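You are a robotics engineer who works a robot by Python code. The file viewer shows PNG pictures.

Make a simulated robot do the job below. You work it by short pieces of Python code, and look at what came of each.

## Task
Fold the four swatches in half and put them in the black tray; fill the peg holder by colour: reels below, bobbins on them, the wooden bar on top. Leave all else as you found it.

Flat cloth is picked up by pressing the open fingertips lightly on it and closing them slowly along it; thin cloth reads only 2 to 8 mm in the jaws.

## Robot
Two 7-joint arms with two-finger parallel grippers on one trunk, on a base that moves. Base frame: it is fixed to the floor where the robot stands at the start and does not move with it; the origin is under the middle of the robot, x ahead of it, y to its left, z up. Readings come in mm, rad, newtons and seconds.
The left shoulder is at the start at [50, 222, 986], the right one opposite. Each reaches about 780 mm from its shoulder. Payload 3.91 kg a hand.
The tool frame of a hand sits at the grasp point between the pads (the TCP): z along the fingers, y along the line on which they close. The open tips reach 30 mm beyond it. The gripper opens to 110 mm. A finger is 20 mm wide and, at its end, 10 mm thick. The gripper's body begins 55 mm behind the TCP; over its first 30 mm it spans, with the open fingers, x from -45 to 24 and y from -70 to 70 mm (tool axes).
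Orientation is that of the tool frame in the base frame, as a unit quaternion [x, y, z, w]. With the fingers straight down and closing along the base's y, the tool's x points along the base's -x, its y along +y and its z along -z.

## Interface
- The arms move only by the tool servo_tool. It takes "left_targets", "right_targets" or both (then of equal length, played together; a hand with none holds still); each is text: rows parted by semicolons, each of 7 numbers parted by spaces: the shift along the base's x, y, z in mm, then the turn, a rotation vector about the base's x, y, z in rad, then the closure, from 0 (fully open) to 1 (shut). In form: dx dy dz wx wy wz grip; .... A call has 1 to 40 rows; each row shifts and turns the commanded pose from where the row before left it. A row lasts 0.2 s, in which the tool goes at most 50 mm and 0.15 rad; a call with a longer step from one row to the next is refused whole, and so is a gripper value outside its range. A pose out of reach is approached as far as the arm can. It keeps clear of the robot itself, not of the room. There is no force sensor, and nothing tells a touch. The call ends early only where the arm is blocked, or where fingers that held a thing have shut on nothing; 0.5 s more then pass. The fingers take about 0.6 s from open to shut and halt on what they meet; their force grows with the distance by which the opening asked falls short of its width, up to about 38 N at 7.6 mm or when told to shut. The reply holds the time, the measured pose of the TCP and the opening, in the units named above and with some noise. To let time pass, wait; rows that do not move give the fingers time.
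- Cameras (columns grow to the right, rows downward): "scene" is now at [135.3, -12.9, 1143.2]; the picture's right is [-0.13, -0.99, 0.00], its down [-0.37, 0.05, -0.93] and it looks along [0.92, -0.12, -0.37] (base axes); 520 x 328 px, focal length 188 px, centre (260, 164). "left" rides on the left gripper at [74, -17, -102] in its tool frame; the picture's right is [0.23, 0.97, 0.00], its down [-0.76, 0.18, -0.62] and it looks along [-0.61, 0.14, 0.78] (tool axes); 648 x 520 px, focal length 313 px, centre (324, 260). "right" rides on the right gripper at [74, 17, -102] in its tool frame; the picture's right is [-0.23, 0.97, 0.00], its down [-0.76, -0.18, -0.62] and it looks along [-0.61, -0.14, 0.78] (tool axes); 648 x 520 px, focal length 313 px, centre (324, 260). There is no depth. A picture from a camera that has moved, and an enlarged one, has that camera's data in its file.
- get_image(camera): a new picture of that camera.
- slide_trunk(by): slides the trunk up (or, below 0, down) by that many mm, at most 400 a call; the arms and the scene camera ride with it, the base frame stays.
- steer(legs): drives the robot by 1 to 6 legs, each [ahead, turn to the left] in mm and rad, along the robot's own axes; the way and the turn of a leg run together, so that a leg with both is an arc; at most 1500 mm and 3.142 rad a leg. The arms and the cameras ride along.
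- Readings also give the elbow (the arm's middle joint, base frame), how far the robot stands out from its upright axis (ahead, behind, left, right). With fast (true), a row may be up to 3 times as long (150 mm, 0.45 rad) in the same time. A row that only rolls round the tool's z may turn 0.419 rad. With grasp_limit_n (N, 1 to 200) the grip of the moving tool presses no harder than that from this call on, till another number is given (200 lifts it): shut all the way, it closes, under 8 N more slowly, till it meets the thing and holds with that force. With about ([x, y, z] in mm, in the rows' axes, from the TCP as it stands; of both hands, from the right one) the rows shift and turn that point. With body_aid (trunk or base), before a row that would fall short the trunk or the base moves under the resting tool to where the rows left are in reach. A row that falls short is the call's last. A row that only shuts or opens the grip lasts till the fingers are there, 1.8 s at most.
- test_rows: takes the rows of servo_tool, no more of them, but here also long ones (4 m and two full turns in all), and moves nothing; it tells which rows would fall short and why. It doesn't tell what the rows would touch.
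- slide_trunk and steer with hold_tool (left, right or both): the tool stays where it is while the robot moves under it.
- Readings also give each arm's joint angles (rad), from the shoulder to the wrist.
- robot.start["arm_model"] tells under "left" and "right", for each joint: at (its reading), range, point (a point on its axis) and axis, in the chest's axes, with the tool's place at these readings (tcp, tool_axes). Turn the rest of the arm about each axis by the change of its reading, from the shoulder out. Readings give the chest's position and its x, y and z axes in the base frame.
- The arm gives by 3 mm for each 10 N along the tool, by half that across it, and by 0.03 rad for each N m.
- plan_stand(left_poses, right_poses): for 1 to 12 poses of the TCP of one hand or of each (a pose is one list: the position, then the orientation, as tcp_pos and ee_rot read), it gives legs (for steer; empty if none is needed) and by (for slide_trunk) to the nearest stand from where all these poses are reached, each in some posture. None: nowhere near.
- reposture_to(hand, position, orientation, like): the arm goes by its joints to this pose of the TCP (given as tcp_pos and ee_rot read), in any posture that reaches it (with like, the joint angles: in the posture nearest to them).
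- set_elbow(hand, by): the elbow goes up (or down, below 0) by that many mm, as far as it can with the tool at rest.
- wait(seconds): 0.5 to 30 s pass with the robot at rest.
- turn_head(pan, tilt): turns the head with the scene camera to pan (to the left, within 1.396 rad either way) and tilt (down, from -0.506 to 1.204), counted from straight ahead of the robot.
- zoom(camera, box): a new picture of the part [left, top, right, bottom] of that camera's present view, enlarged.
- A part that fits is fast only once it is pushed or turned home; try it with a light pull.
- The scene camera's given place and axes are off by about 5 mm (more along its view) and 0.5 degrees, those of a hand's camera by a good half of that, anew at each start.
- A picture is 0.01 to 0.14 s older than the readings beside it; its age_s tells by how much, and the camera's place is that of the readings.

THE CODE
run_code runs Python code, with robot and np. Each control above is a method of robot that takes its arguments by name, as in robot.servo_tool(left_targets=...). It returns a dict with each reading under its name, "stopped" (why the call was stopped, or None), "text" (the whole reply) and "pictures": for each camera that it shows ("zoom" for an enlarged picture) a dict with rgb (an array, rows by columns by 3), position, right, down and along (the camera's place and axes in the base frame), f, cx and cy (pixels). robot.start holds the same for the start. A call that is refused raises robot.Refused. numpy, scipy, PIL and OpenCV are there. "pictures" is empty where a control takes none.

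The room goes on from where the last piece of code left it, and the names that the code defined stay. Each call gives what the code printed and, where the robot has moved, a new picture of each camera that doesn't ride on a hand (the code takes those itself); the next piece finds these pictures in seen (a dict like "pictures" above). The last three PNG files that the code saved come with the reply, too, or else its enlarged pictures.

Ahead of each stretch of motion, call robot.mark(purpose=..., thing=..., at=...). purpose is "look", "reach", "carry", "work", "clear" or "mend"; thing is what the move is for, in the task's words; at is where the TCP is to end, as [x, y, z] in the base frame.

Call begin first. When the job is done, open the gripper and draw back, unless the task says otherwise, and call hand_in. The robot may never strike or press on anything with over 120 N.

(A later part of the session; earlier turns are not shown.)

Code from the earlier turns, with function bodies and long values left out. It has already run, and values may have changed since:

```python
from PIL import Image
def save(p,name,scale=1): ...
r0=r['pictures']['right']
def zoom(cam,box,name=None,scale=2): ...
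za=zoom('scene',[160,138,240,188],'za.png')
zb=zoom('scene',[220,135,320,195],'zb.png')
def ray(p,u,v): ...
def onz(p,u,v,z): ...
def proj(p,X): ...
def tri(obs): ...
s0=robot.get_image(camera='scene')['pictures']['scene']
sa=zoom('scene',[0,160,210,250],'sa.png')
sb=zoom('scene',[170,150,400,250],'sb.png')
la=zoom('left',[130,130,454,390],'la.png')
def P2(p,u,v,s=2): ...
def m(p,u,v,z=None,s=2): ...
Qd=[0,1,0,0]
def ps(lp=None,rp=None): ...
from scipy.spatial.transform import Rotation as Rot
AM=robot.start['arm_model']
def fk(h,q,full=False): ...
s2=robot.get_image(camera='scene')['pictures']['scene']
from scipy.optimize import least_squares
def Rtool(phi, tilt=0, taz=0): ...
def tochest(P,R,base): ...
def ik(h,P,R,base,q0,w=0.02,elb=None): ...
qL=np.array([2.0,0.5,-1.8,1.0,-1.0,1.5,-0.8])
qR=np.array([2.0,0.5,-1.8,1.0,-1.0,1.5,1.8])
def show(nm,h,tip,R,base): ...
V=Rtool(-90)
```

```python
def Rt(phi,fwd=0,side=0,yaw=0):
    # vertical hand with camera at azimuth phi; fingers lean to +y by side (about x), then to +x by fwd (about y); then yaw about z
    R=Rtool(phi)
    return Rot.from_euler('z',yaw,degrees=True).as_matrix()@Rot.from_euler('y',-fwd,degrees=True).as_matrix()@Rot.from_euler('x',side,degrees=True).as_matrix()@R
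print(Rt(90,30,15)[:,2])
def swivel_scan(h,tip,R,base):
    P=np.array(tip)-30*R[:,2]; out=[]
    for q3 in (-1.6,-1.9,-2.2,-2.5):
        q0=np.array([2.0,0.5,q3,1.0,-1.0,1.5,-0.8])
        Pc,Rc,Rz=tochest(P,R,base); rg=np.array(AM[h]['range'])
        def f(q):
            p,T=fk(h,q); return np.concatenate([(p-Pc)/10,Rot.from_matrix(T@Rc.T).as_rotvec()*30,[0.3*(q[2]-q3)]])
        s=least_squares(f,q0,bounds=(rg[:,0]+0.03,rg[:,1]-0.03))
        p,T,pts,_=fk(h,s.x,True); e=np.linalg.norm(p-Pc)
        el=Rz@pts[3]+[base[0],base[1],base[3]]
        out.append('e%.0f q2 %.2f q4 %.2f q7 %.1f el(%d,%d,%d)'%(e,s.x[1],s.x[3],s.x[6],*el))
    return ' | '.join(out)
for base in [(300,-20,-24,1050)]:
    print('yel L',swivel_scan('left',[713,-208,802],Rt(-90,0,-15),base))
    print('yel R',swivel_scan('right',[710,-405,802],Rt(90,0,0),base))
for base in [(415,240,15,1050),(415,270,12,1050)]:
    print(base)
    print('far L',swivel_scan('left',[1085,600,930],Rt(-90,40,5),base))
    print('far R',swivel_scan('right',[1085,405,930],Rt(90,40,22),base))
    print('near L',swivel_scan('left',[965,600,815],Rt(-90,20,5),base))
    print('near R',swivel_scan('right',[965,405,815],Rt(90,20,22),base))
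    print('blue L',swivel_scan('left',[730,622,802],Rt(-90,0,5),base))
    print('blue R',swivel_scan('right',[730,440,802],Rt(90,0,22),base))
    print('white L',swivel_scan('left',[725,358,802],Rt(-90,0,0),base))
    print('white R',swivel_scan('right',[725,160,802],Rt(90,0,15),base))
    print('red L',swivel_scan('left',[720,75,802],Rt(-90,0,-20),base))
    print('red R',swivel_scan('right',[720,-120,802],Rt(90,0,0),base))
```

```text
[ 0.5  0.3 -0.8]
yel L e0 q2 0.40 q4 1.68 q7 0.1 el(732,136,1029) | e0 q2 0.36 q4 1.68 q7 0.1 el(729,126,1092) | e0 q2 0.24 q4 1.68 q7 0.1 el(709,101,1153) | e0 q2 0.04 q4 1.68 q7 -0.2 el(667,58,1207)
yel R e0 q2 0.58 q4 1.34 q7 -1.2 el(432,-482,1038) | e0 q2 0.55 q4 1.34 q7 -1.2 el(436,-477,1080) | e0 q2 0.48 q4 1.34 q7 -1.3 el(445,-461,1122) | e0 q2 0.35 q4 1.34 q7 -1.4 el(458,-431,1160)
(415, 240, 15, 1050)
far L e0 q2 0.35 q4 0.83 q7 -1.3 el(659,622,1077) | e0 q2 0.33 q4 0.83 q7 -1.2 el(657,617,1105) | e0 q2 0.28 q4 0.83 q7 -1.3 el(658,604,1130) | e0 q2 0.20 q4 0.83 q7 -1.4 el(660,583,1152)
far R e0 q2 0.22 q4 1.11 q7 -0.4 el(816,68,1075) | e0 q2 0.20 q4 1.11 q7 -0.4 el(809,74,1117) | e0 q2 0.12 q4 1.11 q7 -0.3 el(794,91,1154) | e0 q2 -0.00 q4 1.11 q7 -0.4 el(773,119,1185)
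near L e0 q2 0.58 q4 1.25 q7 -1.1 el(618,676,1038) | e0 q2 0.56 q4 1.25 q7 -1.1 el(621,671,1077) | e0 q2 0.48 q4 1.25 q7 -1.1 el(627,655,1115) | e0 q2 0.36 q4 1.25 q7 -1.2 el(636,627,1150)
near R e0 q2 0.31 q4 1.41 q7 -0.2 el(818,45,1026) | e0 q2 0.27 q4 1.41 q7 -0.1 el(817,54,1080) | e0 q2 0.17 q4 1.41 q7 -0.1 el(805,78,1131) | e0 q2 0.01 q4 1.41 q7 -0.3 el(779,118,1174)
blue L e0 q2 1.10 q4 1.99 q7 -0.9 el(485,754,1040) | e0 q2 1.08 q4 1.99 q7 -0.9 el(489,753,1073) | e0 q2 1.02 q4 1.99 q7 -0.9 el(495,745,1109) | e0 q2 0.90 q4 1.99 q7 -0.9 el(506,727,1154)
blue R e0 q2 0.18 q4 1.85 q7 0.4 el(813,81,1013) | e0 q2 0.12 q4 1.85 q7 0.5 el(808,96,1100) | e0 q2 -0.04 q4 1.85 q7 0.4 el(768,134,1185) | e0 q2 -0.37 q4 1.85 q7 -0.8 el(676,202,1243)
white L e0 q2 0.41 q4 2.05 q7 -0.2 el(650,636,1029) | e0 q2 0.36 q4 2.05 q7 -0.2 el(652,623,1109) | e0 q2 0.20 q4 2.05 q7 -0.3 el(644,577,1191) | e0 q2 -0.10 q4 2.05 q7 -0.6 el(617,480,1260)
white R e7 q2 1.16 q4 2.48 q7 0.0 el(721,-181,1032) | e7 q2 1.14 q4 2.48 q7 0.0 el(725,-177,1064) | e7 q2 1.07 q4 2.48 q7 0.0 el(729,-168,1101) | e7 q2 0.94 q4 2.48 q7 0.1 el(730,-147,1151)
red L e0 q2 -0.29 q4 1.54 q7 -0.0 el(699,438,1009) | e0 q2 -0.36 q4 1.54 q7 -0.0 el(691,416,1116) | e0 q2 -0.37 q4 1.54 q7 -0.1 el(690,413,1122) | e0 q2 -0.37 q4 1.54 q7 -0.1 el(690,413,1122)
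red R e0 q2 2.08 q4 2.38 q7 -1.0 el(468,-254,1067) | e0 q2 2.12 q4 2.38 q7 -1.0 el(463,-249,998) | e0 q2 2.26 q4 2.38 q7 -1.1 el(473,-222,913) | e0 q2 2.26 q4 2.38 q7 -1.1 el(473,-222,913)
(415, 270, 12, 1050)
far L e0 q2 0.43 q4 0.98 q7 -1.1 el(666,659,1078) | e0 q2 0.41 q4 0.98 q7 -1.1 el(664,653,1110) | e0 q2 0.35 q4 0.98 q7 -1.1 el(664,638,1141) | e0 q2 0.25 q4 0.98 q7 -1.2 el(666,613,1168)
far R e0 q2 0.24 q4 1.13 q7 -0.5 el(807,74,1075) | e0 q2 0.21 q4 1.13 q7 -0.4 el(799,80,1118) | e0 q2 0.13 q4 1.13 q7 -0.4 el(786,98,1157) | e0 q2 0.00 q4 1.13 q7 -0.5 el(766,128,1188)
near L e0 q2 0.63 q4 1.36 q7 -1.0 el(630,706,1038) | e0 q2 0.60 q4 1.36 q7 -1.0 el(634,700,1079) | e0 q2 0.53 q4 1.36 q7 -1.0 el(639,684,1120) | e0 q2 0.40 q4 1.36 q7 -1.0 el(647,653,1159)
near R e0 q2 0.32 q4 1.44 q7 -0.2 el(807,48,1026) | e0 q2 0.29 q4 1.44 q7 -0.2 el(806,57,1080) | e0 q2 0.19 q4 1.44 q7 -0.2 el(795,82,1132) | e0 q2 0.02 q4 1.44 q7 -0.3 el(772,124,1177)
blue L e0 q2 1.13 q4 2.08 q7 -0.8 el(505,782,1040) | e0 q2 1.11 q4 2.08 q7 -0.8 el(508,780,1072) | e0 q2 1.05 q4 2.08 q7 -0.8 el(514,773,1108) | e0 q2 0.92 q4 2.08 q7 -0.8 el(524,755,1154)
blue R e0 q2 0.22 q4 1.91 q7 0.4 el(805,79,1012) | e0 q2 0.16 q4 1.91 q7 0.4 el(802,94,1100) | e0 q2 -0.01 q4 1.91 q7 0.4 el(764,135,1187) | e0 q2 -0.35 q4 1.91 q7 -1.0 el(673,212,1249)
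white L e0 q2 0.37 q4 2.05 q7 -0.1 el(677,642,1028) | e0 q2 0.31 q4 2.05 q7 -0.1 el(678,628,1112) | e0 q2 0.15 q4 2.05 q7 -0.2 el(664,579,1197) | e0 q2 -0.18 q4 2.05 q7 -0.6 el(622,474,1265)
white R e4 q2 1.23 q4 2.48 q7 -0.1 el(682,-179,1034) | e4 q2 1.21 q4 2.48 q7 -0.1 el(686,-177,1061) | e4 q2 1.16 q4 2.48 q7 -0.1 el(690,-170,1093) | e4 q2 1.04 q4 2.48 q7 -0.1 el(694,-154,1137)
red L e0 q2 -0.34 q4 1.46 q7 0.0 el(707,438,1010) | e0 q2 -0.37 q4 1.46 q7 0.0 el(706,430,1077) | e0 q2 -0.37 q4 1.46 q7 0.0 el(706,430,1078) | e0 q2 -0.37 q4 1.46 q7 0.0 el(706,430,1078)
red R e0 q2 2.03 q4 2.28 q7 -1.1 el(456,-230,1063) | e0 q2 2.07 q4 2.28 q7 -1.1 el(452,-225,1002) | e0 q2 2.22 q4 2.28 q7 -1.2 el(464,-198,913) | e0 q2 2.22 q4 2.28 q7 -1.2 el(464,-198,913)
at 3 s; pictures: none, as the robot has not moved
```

```python
robot.mark(purpose='reach',thing='yellow swatch',at=[800,-55,1008])
r=robot.steer(legs=[[200,0],[100,-0.42]])
print(r['text']); S=r
s3=robot.get_image(camera='scene')['pictures']['scene']; save(s3,'s3.png',2)
l1=robot.get_image(camera='left')['pictures']['left']; save(l1,'l1.png')
r1=robot.get_image(camera='right')['pictures']['right']; save(r1,'r1.png')
```

```text
time_s: 6.0
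left_tcp_pos: [799.5, -61.6, 1007.5]
left_ee_rot: [0.212, 0.977, 0.0, 0.0]
left_opening: 110.0
left_joint angles: [2.25, 0.545, -1.915, 1.389, -1.018, 1.71, -2.358]
left_elbow: [684.0, 198.0, 1147.0]
right_tcp_pos: [541.3, -343.8, 1050.9]
right_ee_rot: [0.212, 0.977, 0.0, 0.0]
right_opening: 110.0
right_joint angles: [2.658, 0.719, -2.091, 1.784, -0.773, 1.7, -2.241]
right_elbow: [282.0, -460.0, 1190.0]
trunk travel left (down, up): [-228.0, 254.0]
robot x, y, heading: [294.7, -20.2, -0.432]
stands out: [520.0, 290.0, 430.0, 480.0]
chest position: [297.8, -21.7, 986.0]
chest axes: [[0.9096, -0.4155, -0.0001], [0.4155, 0.9096, 0.0002], [0.0, -0.0002, 1.0]]
head pan, tilt: [-0.45, 0.599]
at 6 s; pictures: scene, s3.png, l1.png, r1.png
```

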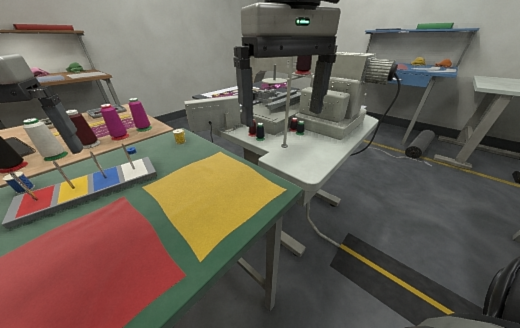

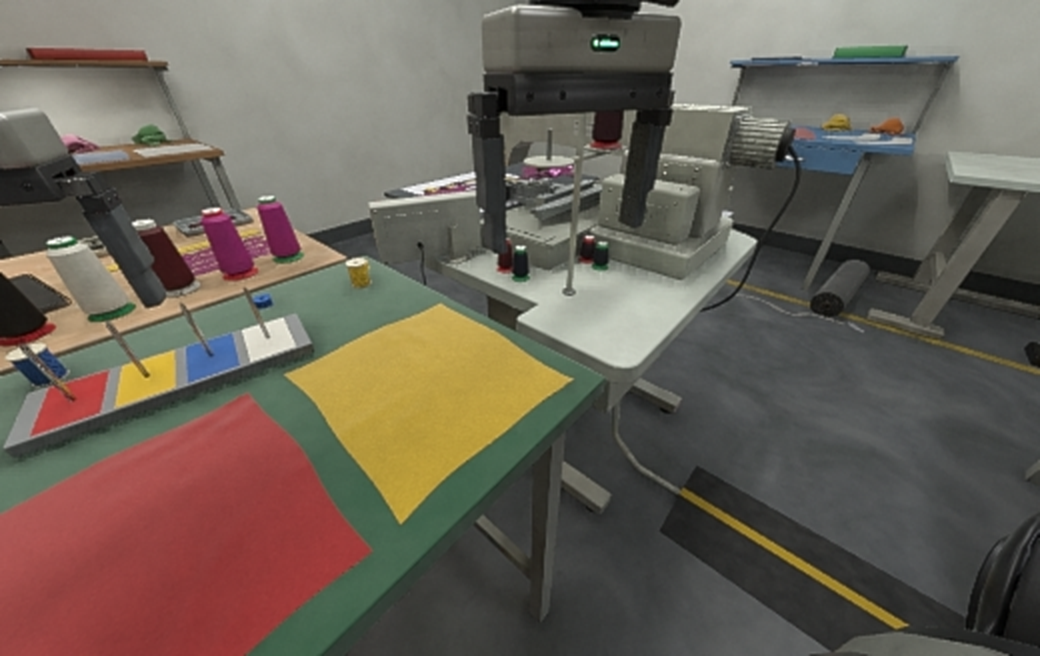

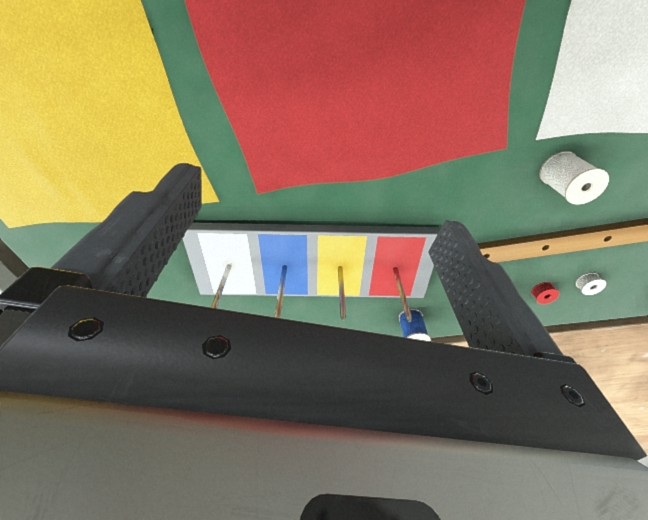

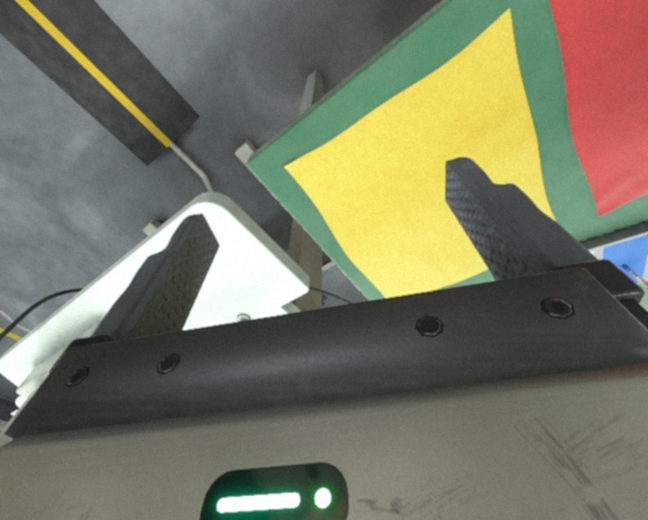

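```python
l1a=zoom('left',[170,150,450,374],'l1a.png',2)
l1b=zoom('left',[440,120,648,330],'l1b.png',2)
s3a=zoom('scene',[0,110,200,240],'s3a.png',2)
s3b=zoom('scene',[120,120,320,300])
r1a=zoom('right',[240,0,648,328])
l1c=zoom('left',[0,0,324,260])
```

```text
at 6 s; pictures: l1a.png, l1b.png, s3a.png
```

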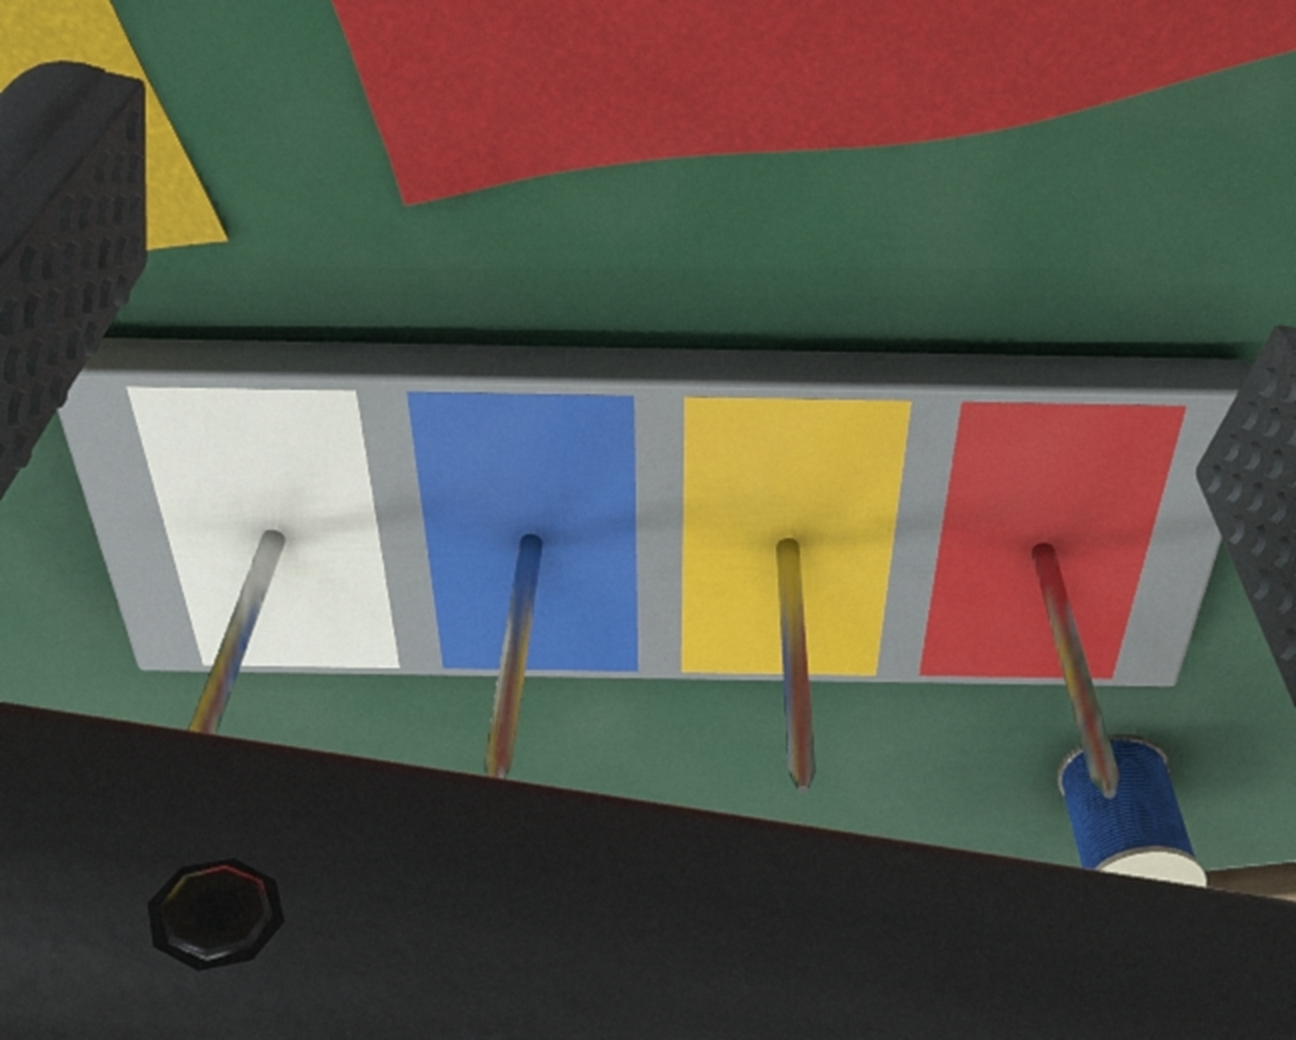

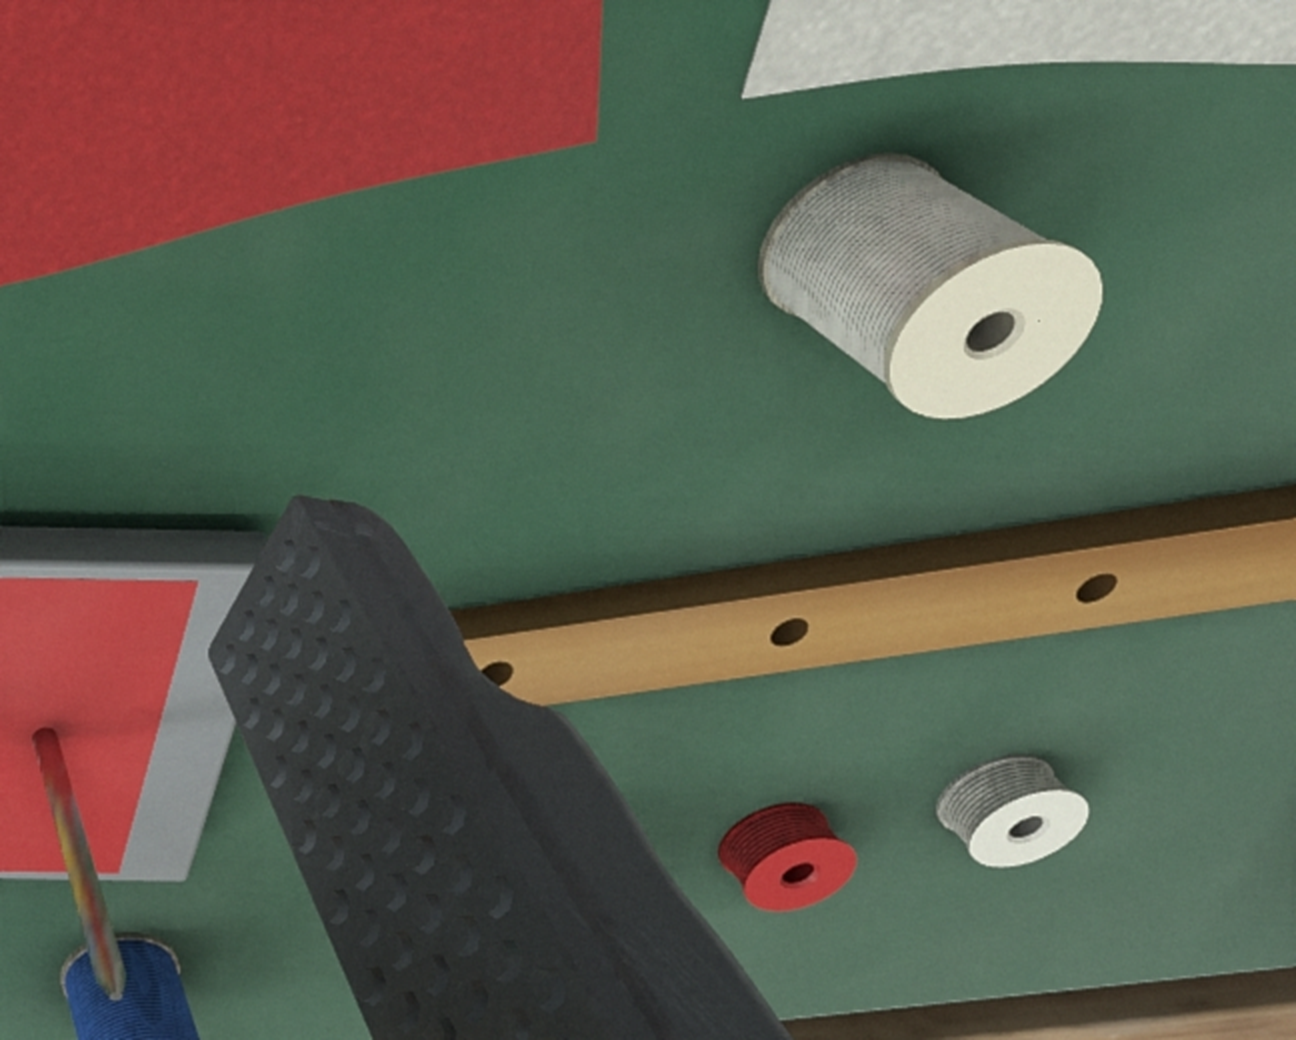

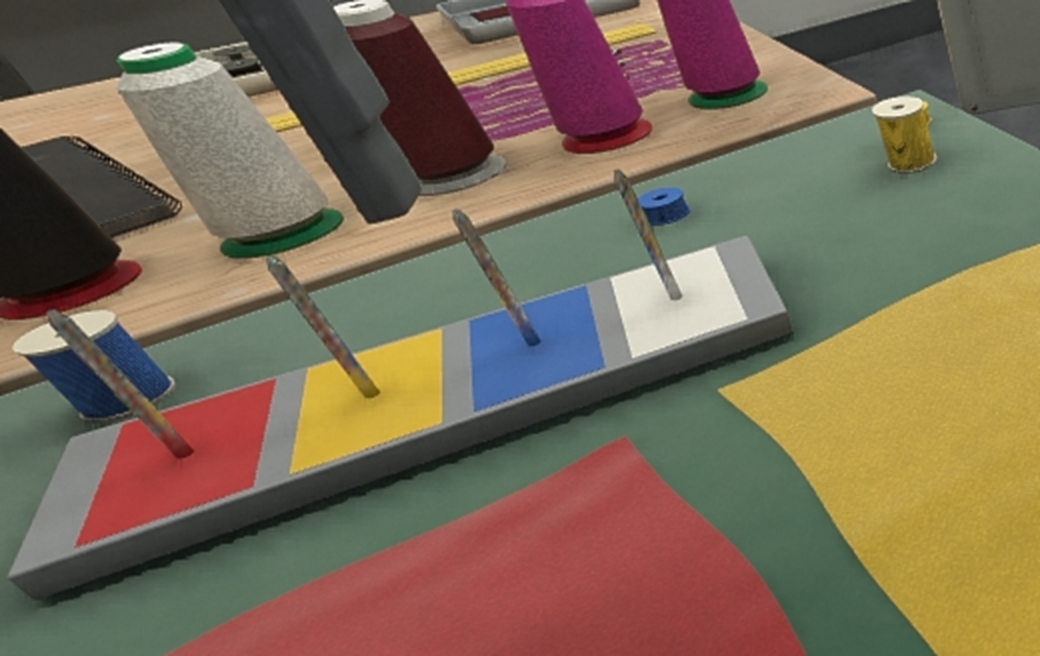

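```python
save(r1a,'r1a.png',2); save(s3b,'s3b.png',2); save(l1c,'l1c.png',2)
for p in (l1,l1a,r1,s3): print({k:(np.round(v,4).tolist() if k!='rgb' else v.shape) for k,v in p.items()})
```

```text
{'position': [725.7, -46.1, 1110.1], 'right': [0.1985, 0.9801, -0.0014], 'down': [0.7659, -0.1541, 0.6243], 'along': [0.6117, -0.125, -0.7813], 'f': 313.4, 'cx': 324.0, 'cy': 260.0, 'age_s': 0.04, 'rgb': (520, 648, 3)}
{'position': [725.7, -46.1, 1110.1], 'right': [0.1985, 0.9801, -0.0014], 'down': [0.7659, -0.1541, 0.6243], 'along': [0.6117, -0.125, -0.7813], 'f': 725.3, 'cx': 356.4, 'cy': 255.4, 'age_s': 0.04, 'rgb': (520, 648, 3)}
{'position': [481.7, -297.4, 1154.9], 'right': [0.6116, 0.7912, 0.0002], 'down': [0.6185, -0.4782, 0.6234], 'along': [0.4934, -0.3812, -0.7818], 'f': 313.4, 'cx': 324.0, 'cy': 260.0, 'age_s': 0.025, 'rgb': (520, 648, 3)}
{'position': [392.5, -108.7, 1122.5], 'right': [-0.7697, -0.6384, -0.0002], 'down': [-0.3598, 0.4341, -0.8259], 'along': [0.5273, -0.6356, -0.5638], 'f': 187.5, 'cx': 260.0, 'cy': 164.0, 'age_s': 0.053, 'rgb': (328, 520, 3)}
at 6 s; pictures: r1a.png, s3b.png, l1c.png
```

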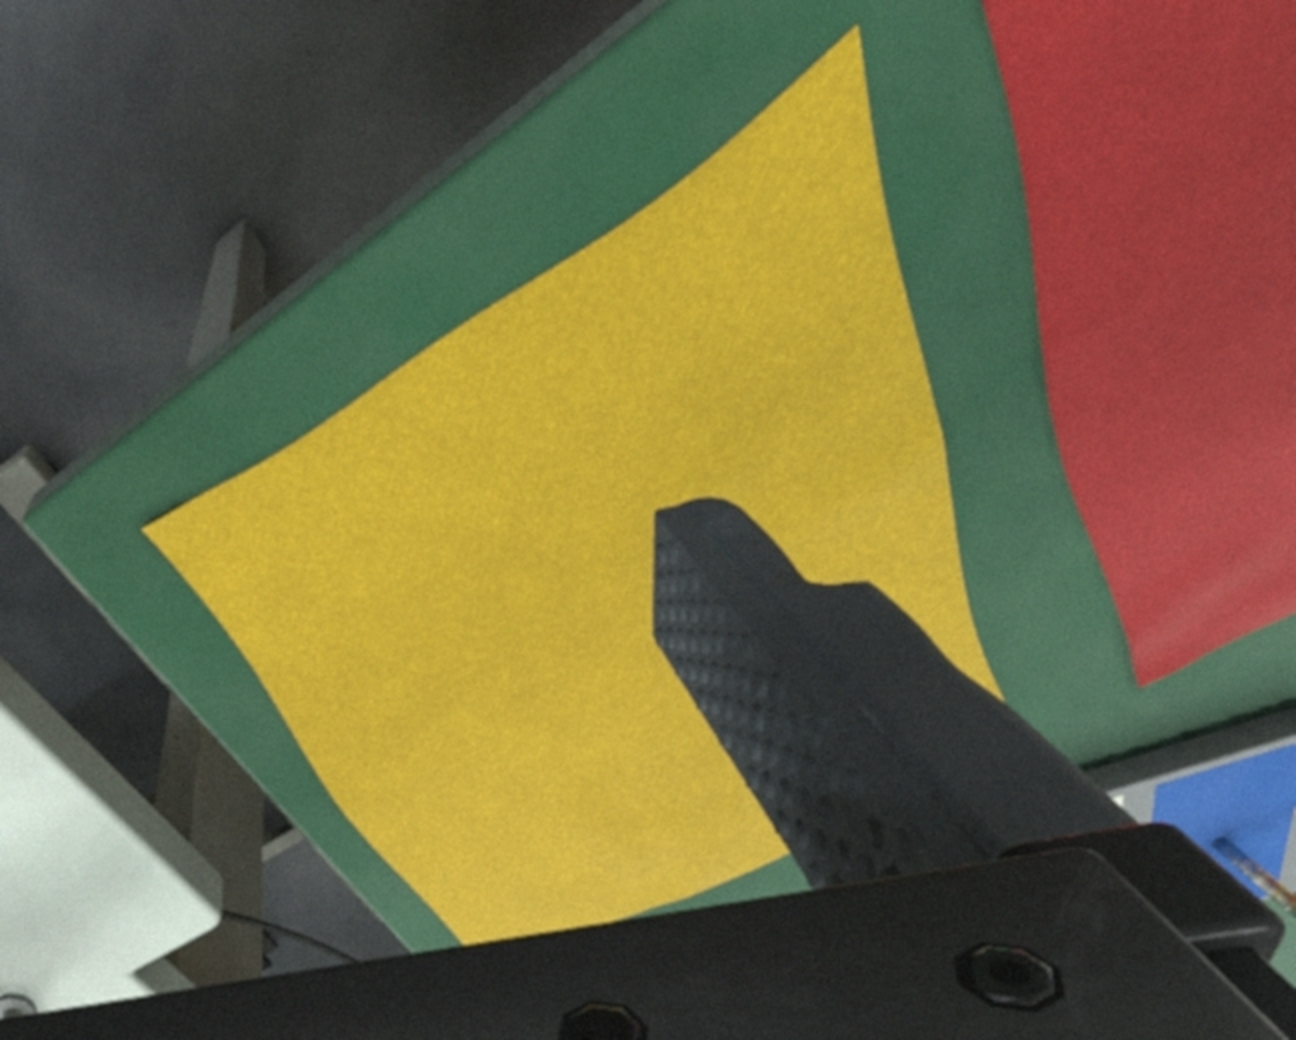

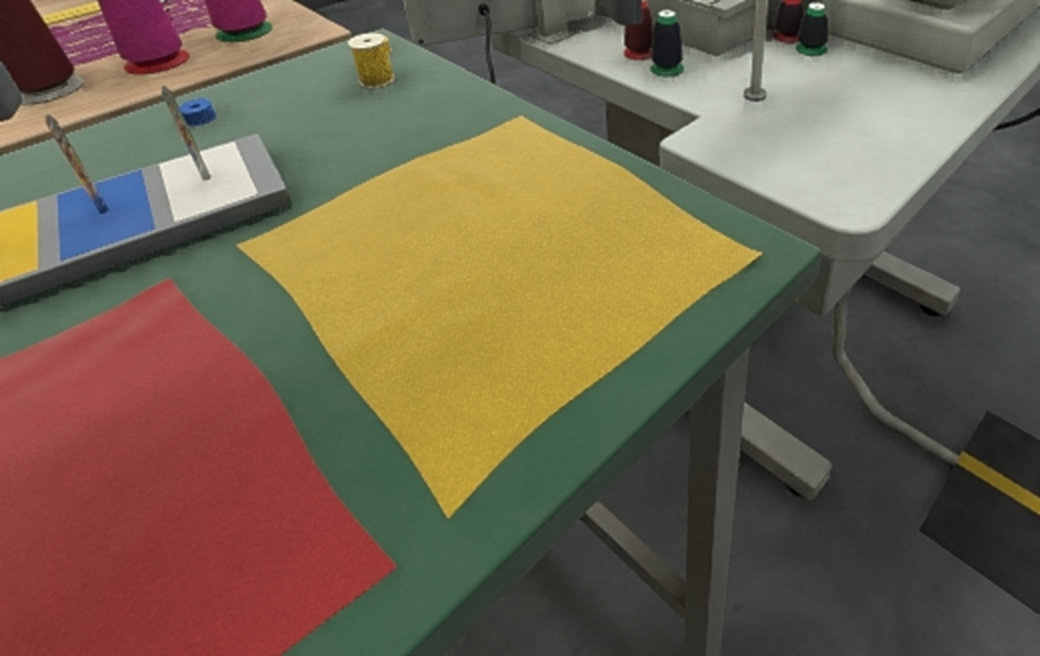

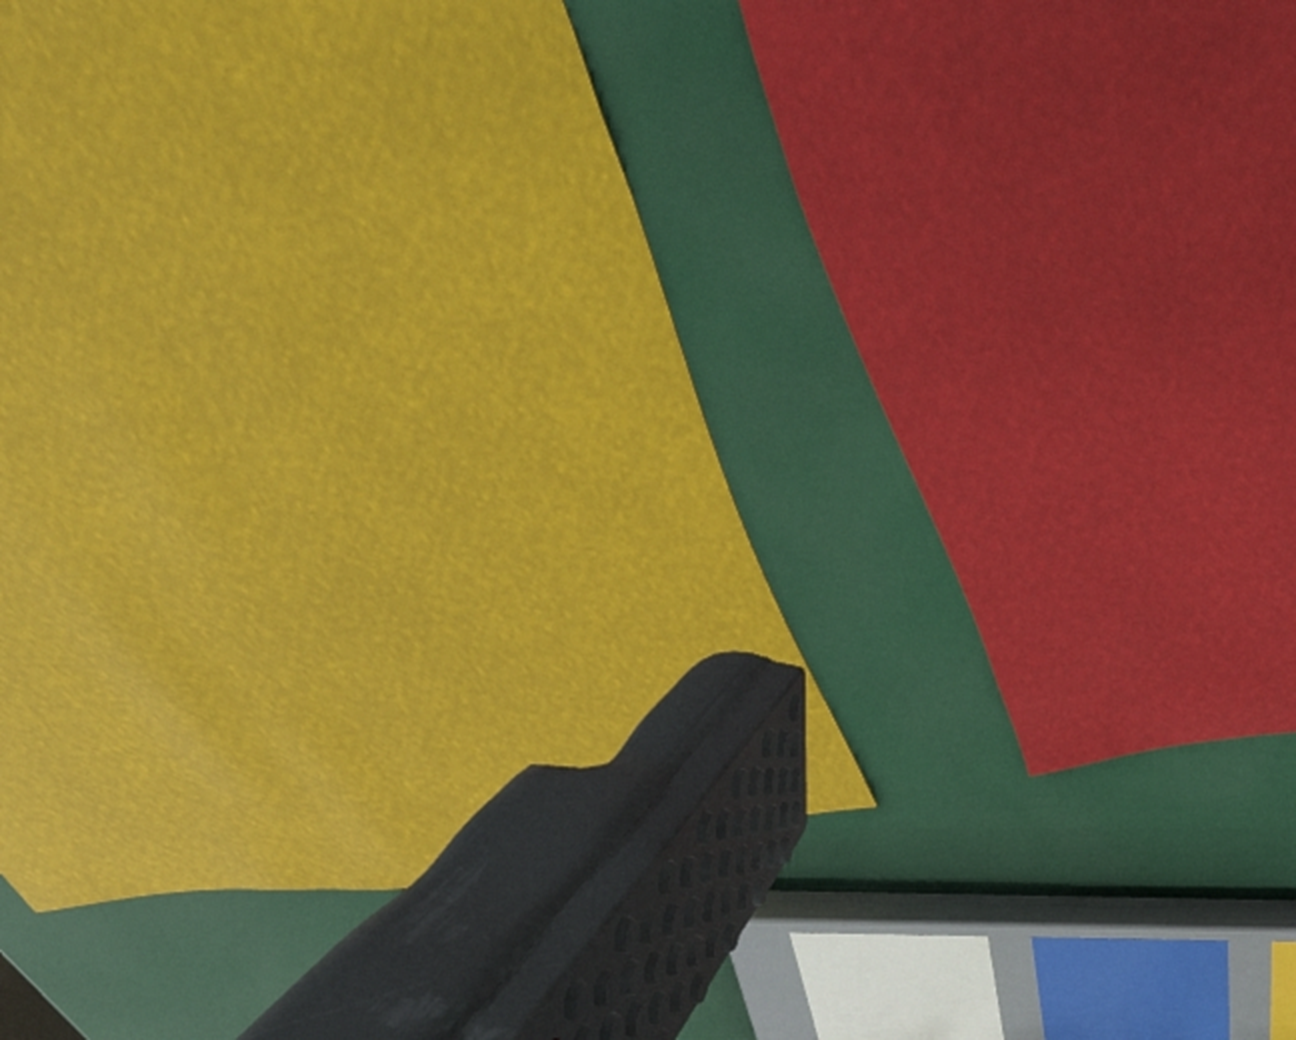

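```python
OBS=[]
def add(cam,p,d,s=2,w=1.0):
    for k,(u,v) in d.items(): OBS.append((k,cam,{kk:vv for kk,vv in p.items() if kk!='rgb'},u/s,v/s,w))
add('scene',sa,{'Wnr':(893,417),'Wfr':(1009,197),'Wfl':(704,201),'Wnl':(426,435),'Bnr':(362,446),'Bfr':(644,209),'Bfl':(311,226),'Rnl':(977,408)})
add('scene',sb,{'Rnl':(125,422),'Rfl':(184,228),'Rfr':(450,212),'Rnr':(515,392),'Yfl':(494,210),'Yfr':(745,202),'Ynr':(919,367),'Ynl':(557,387)})
add('scene',za,{'Wfr':(572,530),'Rfl':(657,520),'reelW':(485,368),'bobW':(370,288),'bobR':(513,275),'reelR':(690,201),'reelB':(954,167),'bar1':(715,346),'bar3':(345,364),'tipR':(998,110)})
add('scene',zb,{'Rfr':(512,424),'Yfl':(614,418),'reelB':(139,179),'reelY':(946,189),'bobB':(628,221),'tipR':(173,133),'tipY':(319,140),'tipB':(467,142),'tipW':(615,145),
  'pRnl':(103,339),'pRnr':(222,342),'pRfr':(255,271),'pRfl':(146,269),'pYnl':(249,345),'pYnr':(373,347),'pYfr':(391,275),'pYfl':(279,272),
  'pBnl':(398,349),'pBnr':(520,352),'pBfr':(528,279),'pBfl':(415,277),'pWnl':(548,353),'pWnr':(674,357),'pWfr':(667,282),'pWfl':(553,280)})
add('left',la,{'Wnr':(629,324),'Rnl':(462,295)})
add('right',r0,{'Rnl':(584,230),'Rnr':(394,261),'Ynl':(374,266),'Ynr':(209,288)},1)
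add('left',l1a,{'Rfr':(405,206),'Yfl':(228,240),'tipY':(803,788),'tipR':(1110,797),
  'pWnr':(127,387),'pWnl':(356,391),'pWfl':(399,667),'pWfr':(202,665),'pBnr':(408,392),'pBnl':(634,396),'pBfl':(638,671),'pBfr':(443,668),
  'pYnr':(684,397),'pYnl':(911,402),'pYfl':(877,675),'pYfr':(681,671),'pRnr':(962,403),'pRnl':(1186,407),'pRfl':(1113,678),'pRfr':(920,675)})
add('left',l1b,{'Rfl':(597,142),'Wfr':(741,98),'reelW':(994,333),'bobW':(1029,829),'bobR':(800,875),'bar2':(789,632),'bar3':(1096,588),'bar1':(496,674)})
add('left',l1c,{'Yfl':(877,806),'Yfr':(37,912),'Rfr':(1030,776)})
add('right',r1a,{'Ynl':(859,25),'Ynr':(141,529),'Rfr':(1140,686)})
add('scene',s3a,{'Rfr':(627,437),'Yfl':(719,390),'reelY':(900,106),'bobB':(660,197),'tipR':(51,312),'tipY':(270,257),'tipB':(456,210),'tipW':(617,170),
  'pRnl':(75,546),'pRnr':(253,486),'pRfr':(276,379),'pYnl':(290,473),'pYnr':(442,422),'pYfr':(442,329),'pYfl':(308,369),'pBnl':(474,411),'pBnr':(605,367),'pBfr':(587,286),'pBfl':(470,321),'pWnl':(632,358),'pWnr':(746,319),'pWfr':(715,247),'pWfl':(611,278)})
add('scene',s3b,{'Yfl':(237,245),'Yfr':(521,116),'Ynr':(762,254),'Ynl':(448,518),'Rnr':(396,567),'Rfr':(170,278),'reelY':(368,41),'bobB':(196,106)})
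CAL={c:np.zeros(6) for c in ('scene','left','right')}
def corr(p,cam,c=None):
    c=CAL[cam] if c is None else c
    M=np.column_stack([p['right'],p['down'],p['along']]); U,_,Vt=np.linalg.svd(M); M=U@Vt
    M2=M@Rot.from_rotvec(c[3:]).as_matrix()
    q=dict(p); q['position']=np.array(p['position'])+M@c[:3]; q['right'],q['down'],q['along']=M2.T
    return q
PTS={}
def bundle(obs,extra=None,verbose=True):
    global CAL,PTS
    from collections import Counter
    cnt=Counter((o[0]) for o in obs)
    pos={}
    for o in obs: pos.setdefault(o[0],set()).add(tuple(np.round(o[2]['position']/8)))
    names=[n for n in cnt if len(pos[n])>=2]; ob=[o for o in obs if o[0] in names]
    idx={n:i for i,n in enumerate(names)}; cams=['scene','left','right']
    X0=np.array([tri([(o[2],o[3],o[4]) for o in ob if o[0]==n])[0] for n in names])
    Ms=[]
    for o in ob:
        M=np.column_stack([o[2]['right'],o[2]['down'],o[2]['along']]); U,_,Vt=np.linalg.svd(M); Ms.append(U@Vt)
    Ms=np.array(Ms); Ps=np.array([o[2]['position'] for o in ob]); F=np.array([o[2]['f'] for o in ob]); C=np.array([[o[2]['cx'],o[2]['cy']] for o in ob]); UV=np.array([[o[3],o[4]] for o in ob]); W=np.array([o[5] for o in ob])
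    ci=np.array([cams.index(o[1]) for o in ob]); pi=np.array([idx[o[0]] for o in ob])
    sig=np.hypot(0.6,F*0.0007)/W
    def res(x):
        c=x[:18].reshape(3,6); X=x[18:].reshape(-1,3)
        Rc=Rot.from_rotvec(c[:,3:]).as_matrix()
        Y=np.einsum('nji,nj->ni',Ms,X[pi]-Ps)-c[ci,:3]; Y=np.einsum('nji,nj->ni',Rc[ci],Y)
        return (C+F[:,None]*Y[:,:2]/Y[:,2:]-UV)
    def f(x):
        c=x[:18].reshape(3,6); X=x[18:].reshape(-1,3)
        pr=c/np.array([[4,4,6,.008,.008,.008],[2.5,2.5,3,.005,.005,.005],[2.5,2.5,3,.005,.005,.005]])
        e=[(res(x)/sig[:,None]).ravel(),pr.ravel()]
        if extra: e.append(np.array(extra({n:X[idx[n]] for n in names},dict(zip(cams,c))),float))
        return np.concatenate(e)
    s=least_squares(f,np.concatenate([np.zeros(18),X0.ravel()]),loss='soft_l1',x_scale=np.concatenate([np.tile([1,1,1,.002,.002,.002],3),np.ones(X0.size)]))
    c=s.x[:18].reshape(3,6); CAL=dict(zip(cams,c)); PTS={n:s.x[18:].reshape(-1,3)[idx[n]] for n in names}
    r=res(s.x); cov=np.linalg.inv(s.jac.T@s.jac); sd=np.sqrt(np.diag(cov))
    if verbose:
        for i,k in enumerate(cams): print(k,np.round(c[i,:3],1),np.round(np.degrees(c[i,3:]),2).tolist(),'sd',np.round(sd[i*6:i*6+3],1),np.round(np.degrees(sd[i*6+3:i*6+6]),2).tolist())
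        print('rms px',np.sqrt((r**2).mean()), [(ob[i][0],ob[i][1],np.round(r[i],1).tolist()) for i in np.argsort(-np.linalg.norm(r/sig[:,None],axis=1))[:6]])
    return {n:sd[18:].reshape(-1,3)[idx[n]] for n in names}
SD=bundle(OBS)
for n in PTS: print(n,PTS[n],SD[n])
```

```text
scene [ 1.1 -2.6 -9. ] [0.09, -0.41, 0.08] sd [1.8 2.4 1.6] [0.12, 0.14, 0.11]
left [-2.1  0.1  2.3] [0.01, 0.25, -0.15] sd [2.2 1.8 2.7] [0.2, 0.16, 0.16]
right [0.1 0.5 2.7] [-0.09, -0.01, 0.02] sd [1.6 1.8 2.3] [0.21, 0.16, 0.15]
rms px 0.29949920808927255 [('Rnl', 'right', [0.2, -1.6]), ('tipR', 'scene', [-0.2, -1.2]), ('pYnr', 'scene', [-1.3, -0.2]), ('Rnl', 'scene', [-0.3, 0.7]), ('pWnr', 'scene', [0.7, -0.2]), ('Yfl', 'scene', [-0.5, -0.4])]
Wnr [580.  154.7 803.6] [2.9 2.5 3.3]
Wfr [860.9 130.9 803.8] [3.  2.6 2.9]
Rnl [582.4 108.8 803.1] [2.6 2.3 2.9]
Rfl [864.  104.7 804.3] [3.  2.5 2.9]
Rfr [ 862.8 -147.   805.2] [2.9 1.9 2.8]
Rnr [ 580.8 -141.8  803.5] [2.4 1.6 3.4]
Yfl [ 863.4 -190.6  804.9] [2.9 1.9 2.9]
Yfr [ 849.1 -441.8  803.5] [3.1 2.5 3.2]
Ynr [ 566.7 -420.7  806.8] [1.7 1.4 3.2]
Ynl [ 581.4 -170.2  804.4] [1.8 1.5 2.9]
reelW [894.3 158.6 848.4] [3.1 2.8 2.8]
bobW [1065.5  236.3  817.5] [4.3 3.3 3.2]
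bobR [1071.9  182.5  817.6] [4.3 3.2 3.2]
bar1 [987.5  96.1 815.8] [3.7 2.7 3.1]
bar3 [988.6 228.3 815.3] [3.8 3.2 3.1]
tipR [980.9 -11.8 903.4] [3.5 2.4 2.8]
reelY [1014.3 -392.8  849.9] [13.5  6.2  5.8]
bobB [1071.4 -245.1  820.5] [12.8  3.5  5.8]
tipY [966.6 -76.1 902.3] [3.4 2.3 2.8]
tipB [ 950.2 -140.5  903.4] [8.5 2.3 3.9]
tipW [ 935.7 -204.5  903.3] [10.1  2.9  4.4]
pRnl [941.9  24.3 822.1] [3.3 2.4 2.9]
pRnr [930.4 -28.1 822. ] [3.2 2.3 2.9]
pRfr [1020.2  -47.6  821.4] [3.9 2.4 3. ]
pRfl [1032.2    5.1  821. ] [4.1 2.6 3.3]
pYnl [928.1 -40.  821.5] [3.2 2.3 3. ]
pYnr [915.8 -92.7 822.1] [3.1 2.1 2.9]
pYfr [1005.6 -112.5  821.5] [3.8 2.3 3. ]
pYfl [1018.1  -59.4  821.2] [3.9 2.4 3. ]
pBnl [ 913.5 -104.4  821.6] [3.1 2.1 2.9]
pBnr [ 902.  -156.8  821.5] [3.1 2.  2.9]
pBfr [ 992.1 -177.1  821.1] [3.7 2.2 3. ]
pBfl [1004.1 -124.3  820.7] [3.8 2.3 3. ]
pWnl [ 899.2 -168.7  821.7] [3.1 2.  2.9]
pWnr [ 887.6 -221.5  821.7] [3.  2.  2.9]
pWfr [ 977.4 -241.7  821.7] [3.6 2.2 3. ]
pWfl [ 989.  -188.7  821.5] [3.7 2.2 3. ]
at 6 s; pictures: none, as the robot has not moved
```

```python
import cv2
def topview(p,cam,z,x0,x1,y0,y1,res=0.5,name=None,grid=50,marks=()):
    q=corr(p,cam)
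    xs=np.arange(x1,x0,-res); ys=np.arange(y1,y0,-res)
    Y,X=np.meshgrid(ys,xs); D=np.stack([X,Y,np.full_like(X,z)],-1)-q['position']
    a=D@q['along']; u=q['cx']+q['f']*(D@q['right'])/a-0.5; v=q['cy']+q['f']*(D@q['down'])/a-0.5
    u[a<=0]=-10
    im=cv2.remap(np.ascontiguousarray(p['rgb']).astype('uint8'),u.astype('float32'),v.astype('float32'),cv2.INTER_CUBIC)
    raw=im.copy()
    if name:
        for gx in np.arange(np.ceil(x0/grid)*grid,x1,grid):
            r_=int((x1-gx)/res); im[r_,::4]=255; cv2.putText(im,'%d'%gx,(2,r_-2),0,0.45,(255,255,255),1)
        for gy in np.arange(np.ceil(y0/grid)*grid,y1,grid):
            c_=min(int((y1-gy)/res),im.shape[1]-1); im[::4,c_]=255; cv2.putText(im,'%d'%gy,(c_+2,12),0,0.45,(255,255,255),1)
        for mk in marks: cv2.drawMarker(im,(int((y1-mk[1])/res),int((x1-mk[0])/res)),(255,0,255),cv2.MARKER_CROSS,14,1)
        Image.fromarray(im).save(name)
    return raw,X,Y
raw,X,Y=topview(s3b,'scene',804,530,900,-480,-130,name='t1.png')
hsv=cv2.cvtColor(raw,cv2.COLOR_RGB2HSV); mk=(hsv[...,0]>15)&(hsv[...,0]<35)&(hsv[...,1]>120)
for y in range(-205,-420,-20):
    c=np.argmin(abs(Y[0]-y)); xs=X[mk[:,c],c]; print(y,xs.min(),xs.max(),(xs.min()+xs.max())/2)
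rr=np.argmin(abs(X[:,0]-715)); ys=Y[rr,mk[rr]]; print(ys.min(),ys.max())
q=corr(s0,'scene')
for uv in [(412,64),(433,40),(466,42),(472,55),(450,87),(420,80)]:
    o,d=ray(q,*uv); print(uv,[np.round(o+d*(yy-o[1])/d[1]-[355.2,-191.4,1050.7]).tolist() for yy in (-150,-175,-200)])
save(s0,'s0.png',2)
```

```text
-205 585.0 860.5 722.75
-225 585.5 860.0 722.75
-245 584.5 859.5 722.0
-265 582.5 861.0 721.75
-285 580.5 862.0 721.25
-305 579.5 861.0 720.25
-325 578.5 859.5 719.0
-345 578.0 858.5 718.25
-365 576.5 854.0 715.25
-385 574.0 848.5 711.25
-405 570.5 847.0 708.75
-437.5 -184.0
(412, 64) [[-81.0, 41.0, 116.0], [-54.0, 16.0, 120.0], [-28.0, -9.0, 123.0]]
(433, 40) [[-93.0, 41.0, 129.0], [-68.0, 16.0, 135.0], [-44.0, -9.0, 141.0]]
(466, 42) [[-115.0, 41.0, 124.0], [-94.0, 16.0, 129.0], [-74.0, -9.0, 133.0]]
(472, 55) [[-120.0, 41.0, 116.0], [-101.0, 16.0, 120.0], [-81.0, -9.0, 123.0]]
(450, 87) [[-114.0, 41.0, 99.0], [-94.0, 16.0, 100.0], [-73.0, -9.0, 100.0]]
(420, 80) [[-92.0, 41.0, 104.0], [-67.0, 16.0, 106.0], [-42.0, -9.0, 107.0]]
at 6 s; pictures: t1.png, s0.png
```

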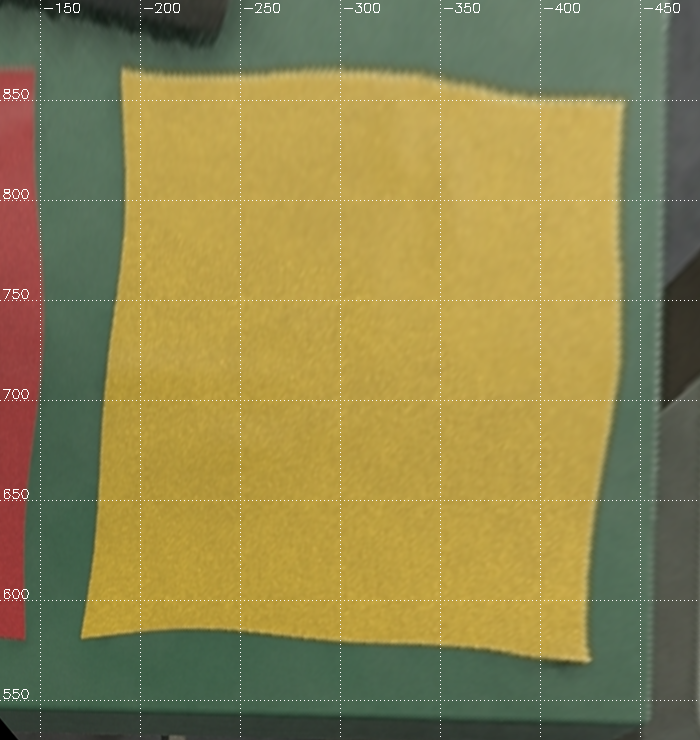

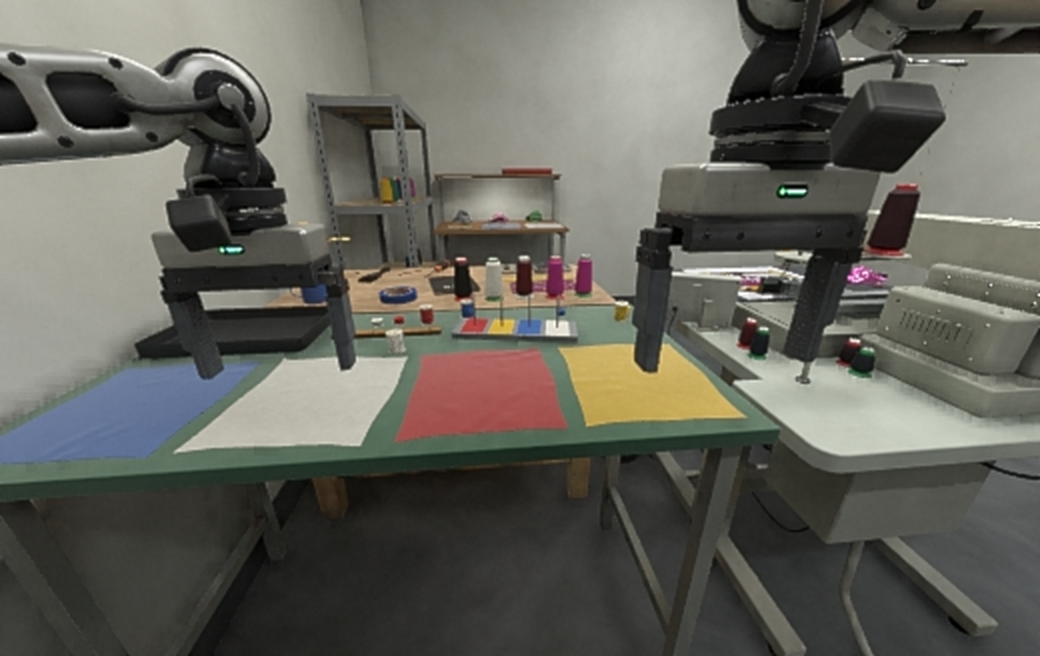

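```python
from scipy.spatial.transform import Slerp
from scipy.interpolate import PchipInterpolator
HANDS=('left','right')
def meas(h,r=None):
    r=r or S
    return np.array(r[h+'_tcp_pos'],float),Rot.from_quat(r[h+'_ee_rot']).as_matrix()
CMD={}
def sync(hs=HANDS):
    for h in hs:
        P,R=meas(h); g=CMD[h][2] if h in CMD else 0.0
        CMD[h]=(P,R,g)
sync()
def tcp(tip,R): return np.array(tip,float)-30*R[:,2]
def tipof(h):
    P,R=meas(h); return P+30*R[:,2]
def G(mm): return 1-mm/110
def sample(h,wps,ts,n,ease=True):
    # wps: list of (P,R,g) after the present command; ts: their times in (0,1]
    W=[CMD[h]]+list(wps); T=np.array([0]+list(ts),float)
    s=np.arange(1,n+1)/n
    if ease: s=0.55*s+0.45*(0.5-0.5*np.cos(np.pi*s))
    s=np.clip(s,0,1)
    Ps=np.array([w[0] for w in W])
    P=PchipInterpolator(T,Ps)(s)
    Rs=Slerp(T,Rot.from_matrix([w[1] for w in W]))(s).as_matrix()
    g=np.interp(s,T,[w[2] for w in W])
    return list(zip(P,Rs,g))
def torows(h,seq):
    P0,R0,_=CMD[h]; rows=[]; mx=[0,0]
    for P,R,g in seq:
        d=P-P0; w=Rot.from_matrix(R@R0.T).as_rotvec(); P0,R0=P,R
        mx=[max(mx[0],np.linalg.norm(d)),max(mx[1],np.linalg.norm(w))]
        rows.append('%.3f %.3f %.3f %.5f %.5f %.5f %.4f'%(*d,*w,np.clip(g,0,1)))
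    return '; '.join(rows),mx
def plan(L=None,R=None,ts=None,n=None,vmax=42,wmax=0.14,ease=True):
    hw={h:w for h,w in (('left',L),('right',R)) if w}
    k=len(list(hw.values())[0]); ts=ts or list(np.arange(1,k+1)/k)
    for nn in range(n or 1,200):
        seqs={h:sample(h,w,ts,nn,ease) for h,w in hw.items()}
        if all(torows(h,s)[1][0]<=vmax and torows(h,s)[1][1]<=wmax for h,s in seqs.items()): break
    return seqs
def test(seqs):
    return robot.test_rows(**{h+'_targets':torows(h,s)[0] for h,s in seqs.items()})['text']
def report(hs=HANDS):
    for h in hs:
        P,R=meas(h)
        print(h,'tip',tipof(h),'err',P-CMD[h][0],'roterr %.3f'%np.linalg.norm(Rot.from_matrix(R@CMD[h][1].T).as_rotvec()),'open',S[h+'_opening'],'elbow',S[h+'_elbow'],'q',np.round(S[h+'_joint angles'],2).tolist())
    print('t',S['time_s'],'chest',S['chest position'],'stopped',S['stopped'])
def run(seqs,quiet=False,**kw):
    global S
    n=len(list(seqs.values())[0])
    for a in range(0,n,40):
        S=robot.servo_tool(**{h+'_targets':torows(h,s[a:a+40])[0] for h,s in seqs.items()},**kw)
        for h,s in seqs.items(): CMD[h]=s[a:a+40][-1]
        if S['stopped']: print('STOPPED',S['text']); break
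    if not quiet: print('rows',n); report(list(seqs))
    return S
def shot(cam,name=None,scale=1):
    p=robot.get_image(camera=cam)['pictures'][cam]
    if name: save(p,name,scale)
    return p
RL=Rt(-90,0,-9,-3.8); RR=Rt(90,0,9,-3.8)
pL=np.array([723.5,-214,804]); pR=np.array([710,-407,804])
up=np.array([0,0,1.])
sq=plan(L=[(tcp(pL+30*up,RL),RL,G(58))],R=[(tcp(pR+30*up,RR),RR,G(58))])
t=test(sq); print(len(sq['left']),t)
q_before={h:np.array(S[h+'_joint angles']) for h in HANDS}
if 'short' not in t or 'no row' in t.lower() or 'none' in t.lower():
    robot.mark(purpose='reach',thing='yellow swatch',at=tcp(pL,RL).tolist())
    run(sq); sq_first=sq
    l2=shot('left','l2.png'); r2=shot('right','r2.png')
```

```text
18 every row is in reach
rows 18
left tip [ 723.7 -214.4  834. ] err [ 0.2 -0.5 -0. ] roterr 0.003 open 57.0 elbow [674.0, 86.0, 1150.0] q [2.19, 0.16, -2.22, 1.52, -0.83, 1.03, -0.22]
right tip [ 710.  -407.5  834.5] err [ 0.  -0.5  0.5] roterr 0.002 open 57.0 elbow [423.0, -462.0, 1096.0] q [2.03, 0.49, -2.18, 1.23, -0.9, 1.35, -1.4]
t 10.1 chest [298.1, -21.7, 986.5] stopped None
at 10 s; pictures: scene, l2.png, r2.png
```

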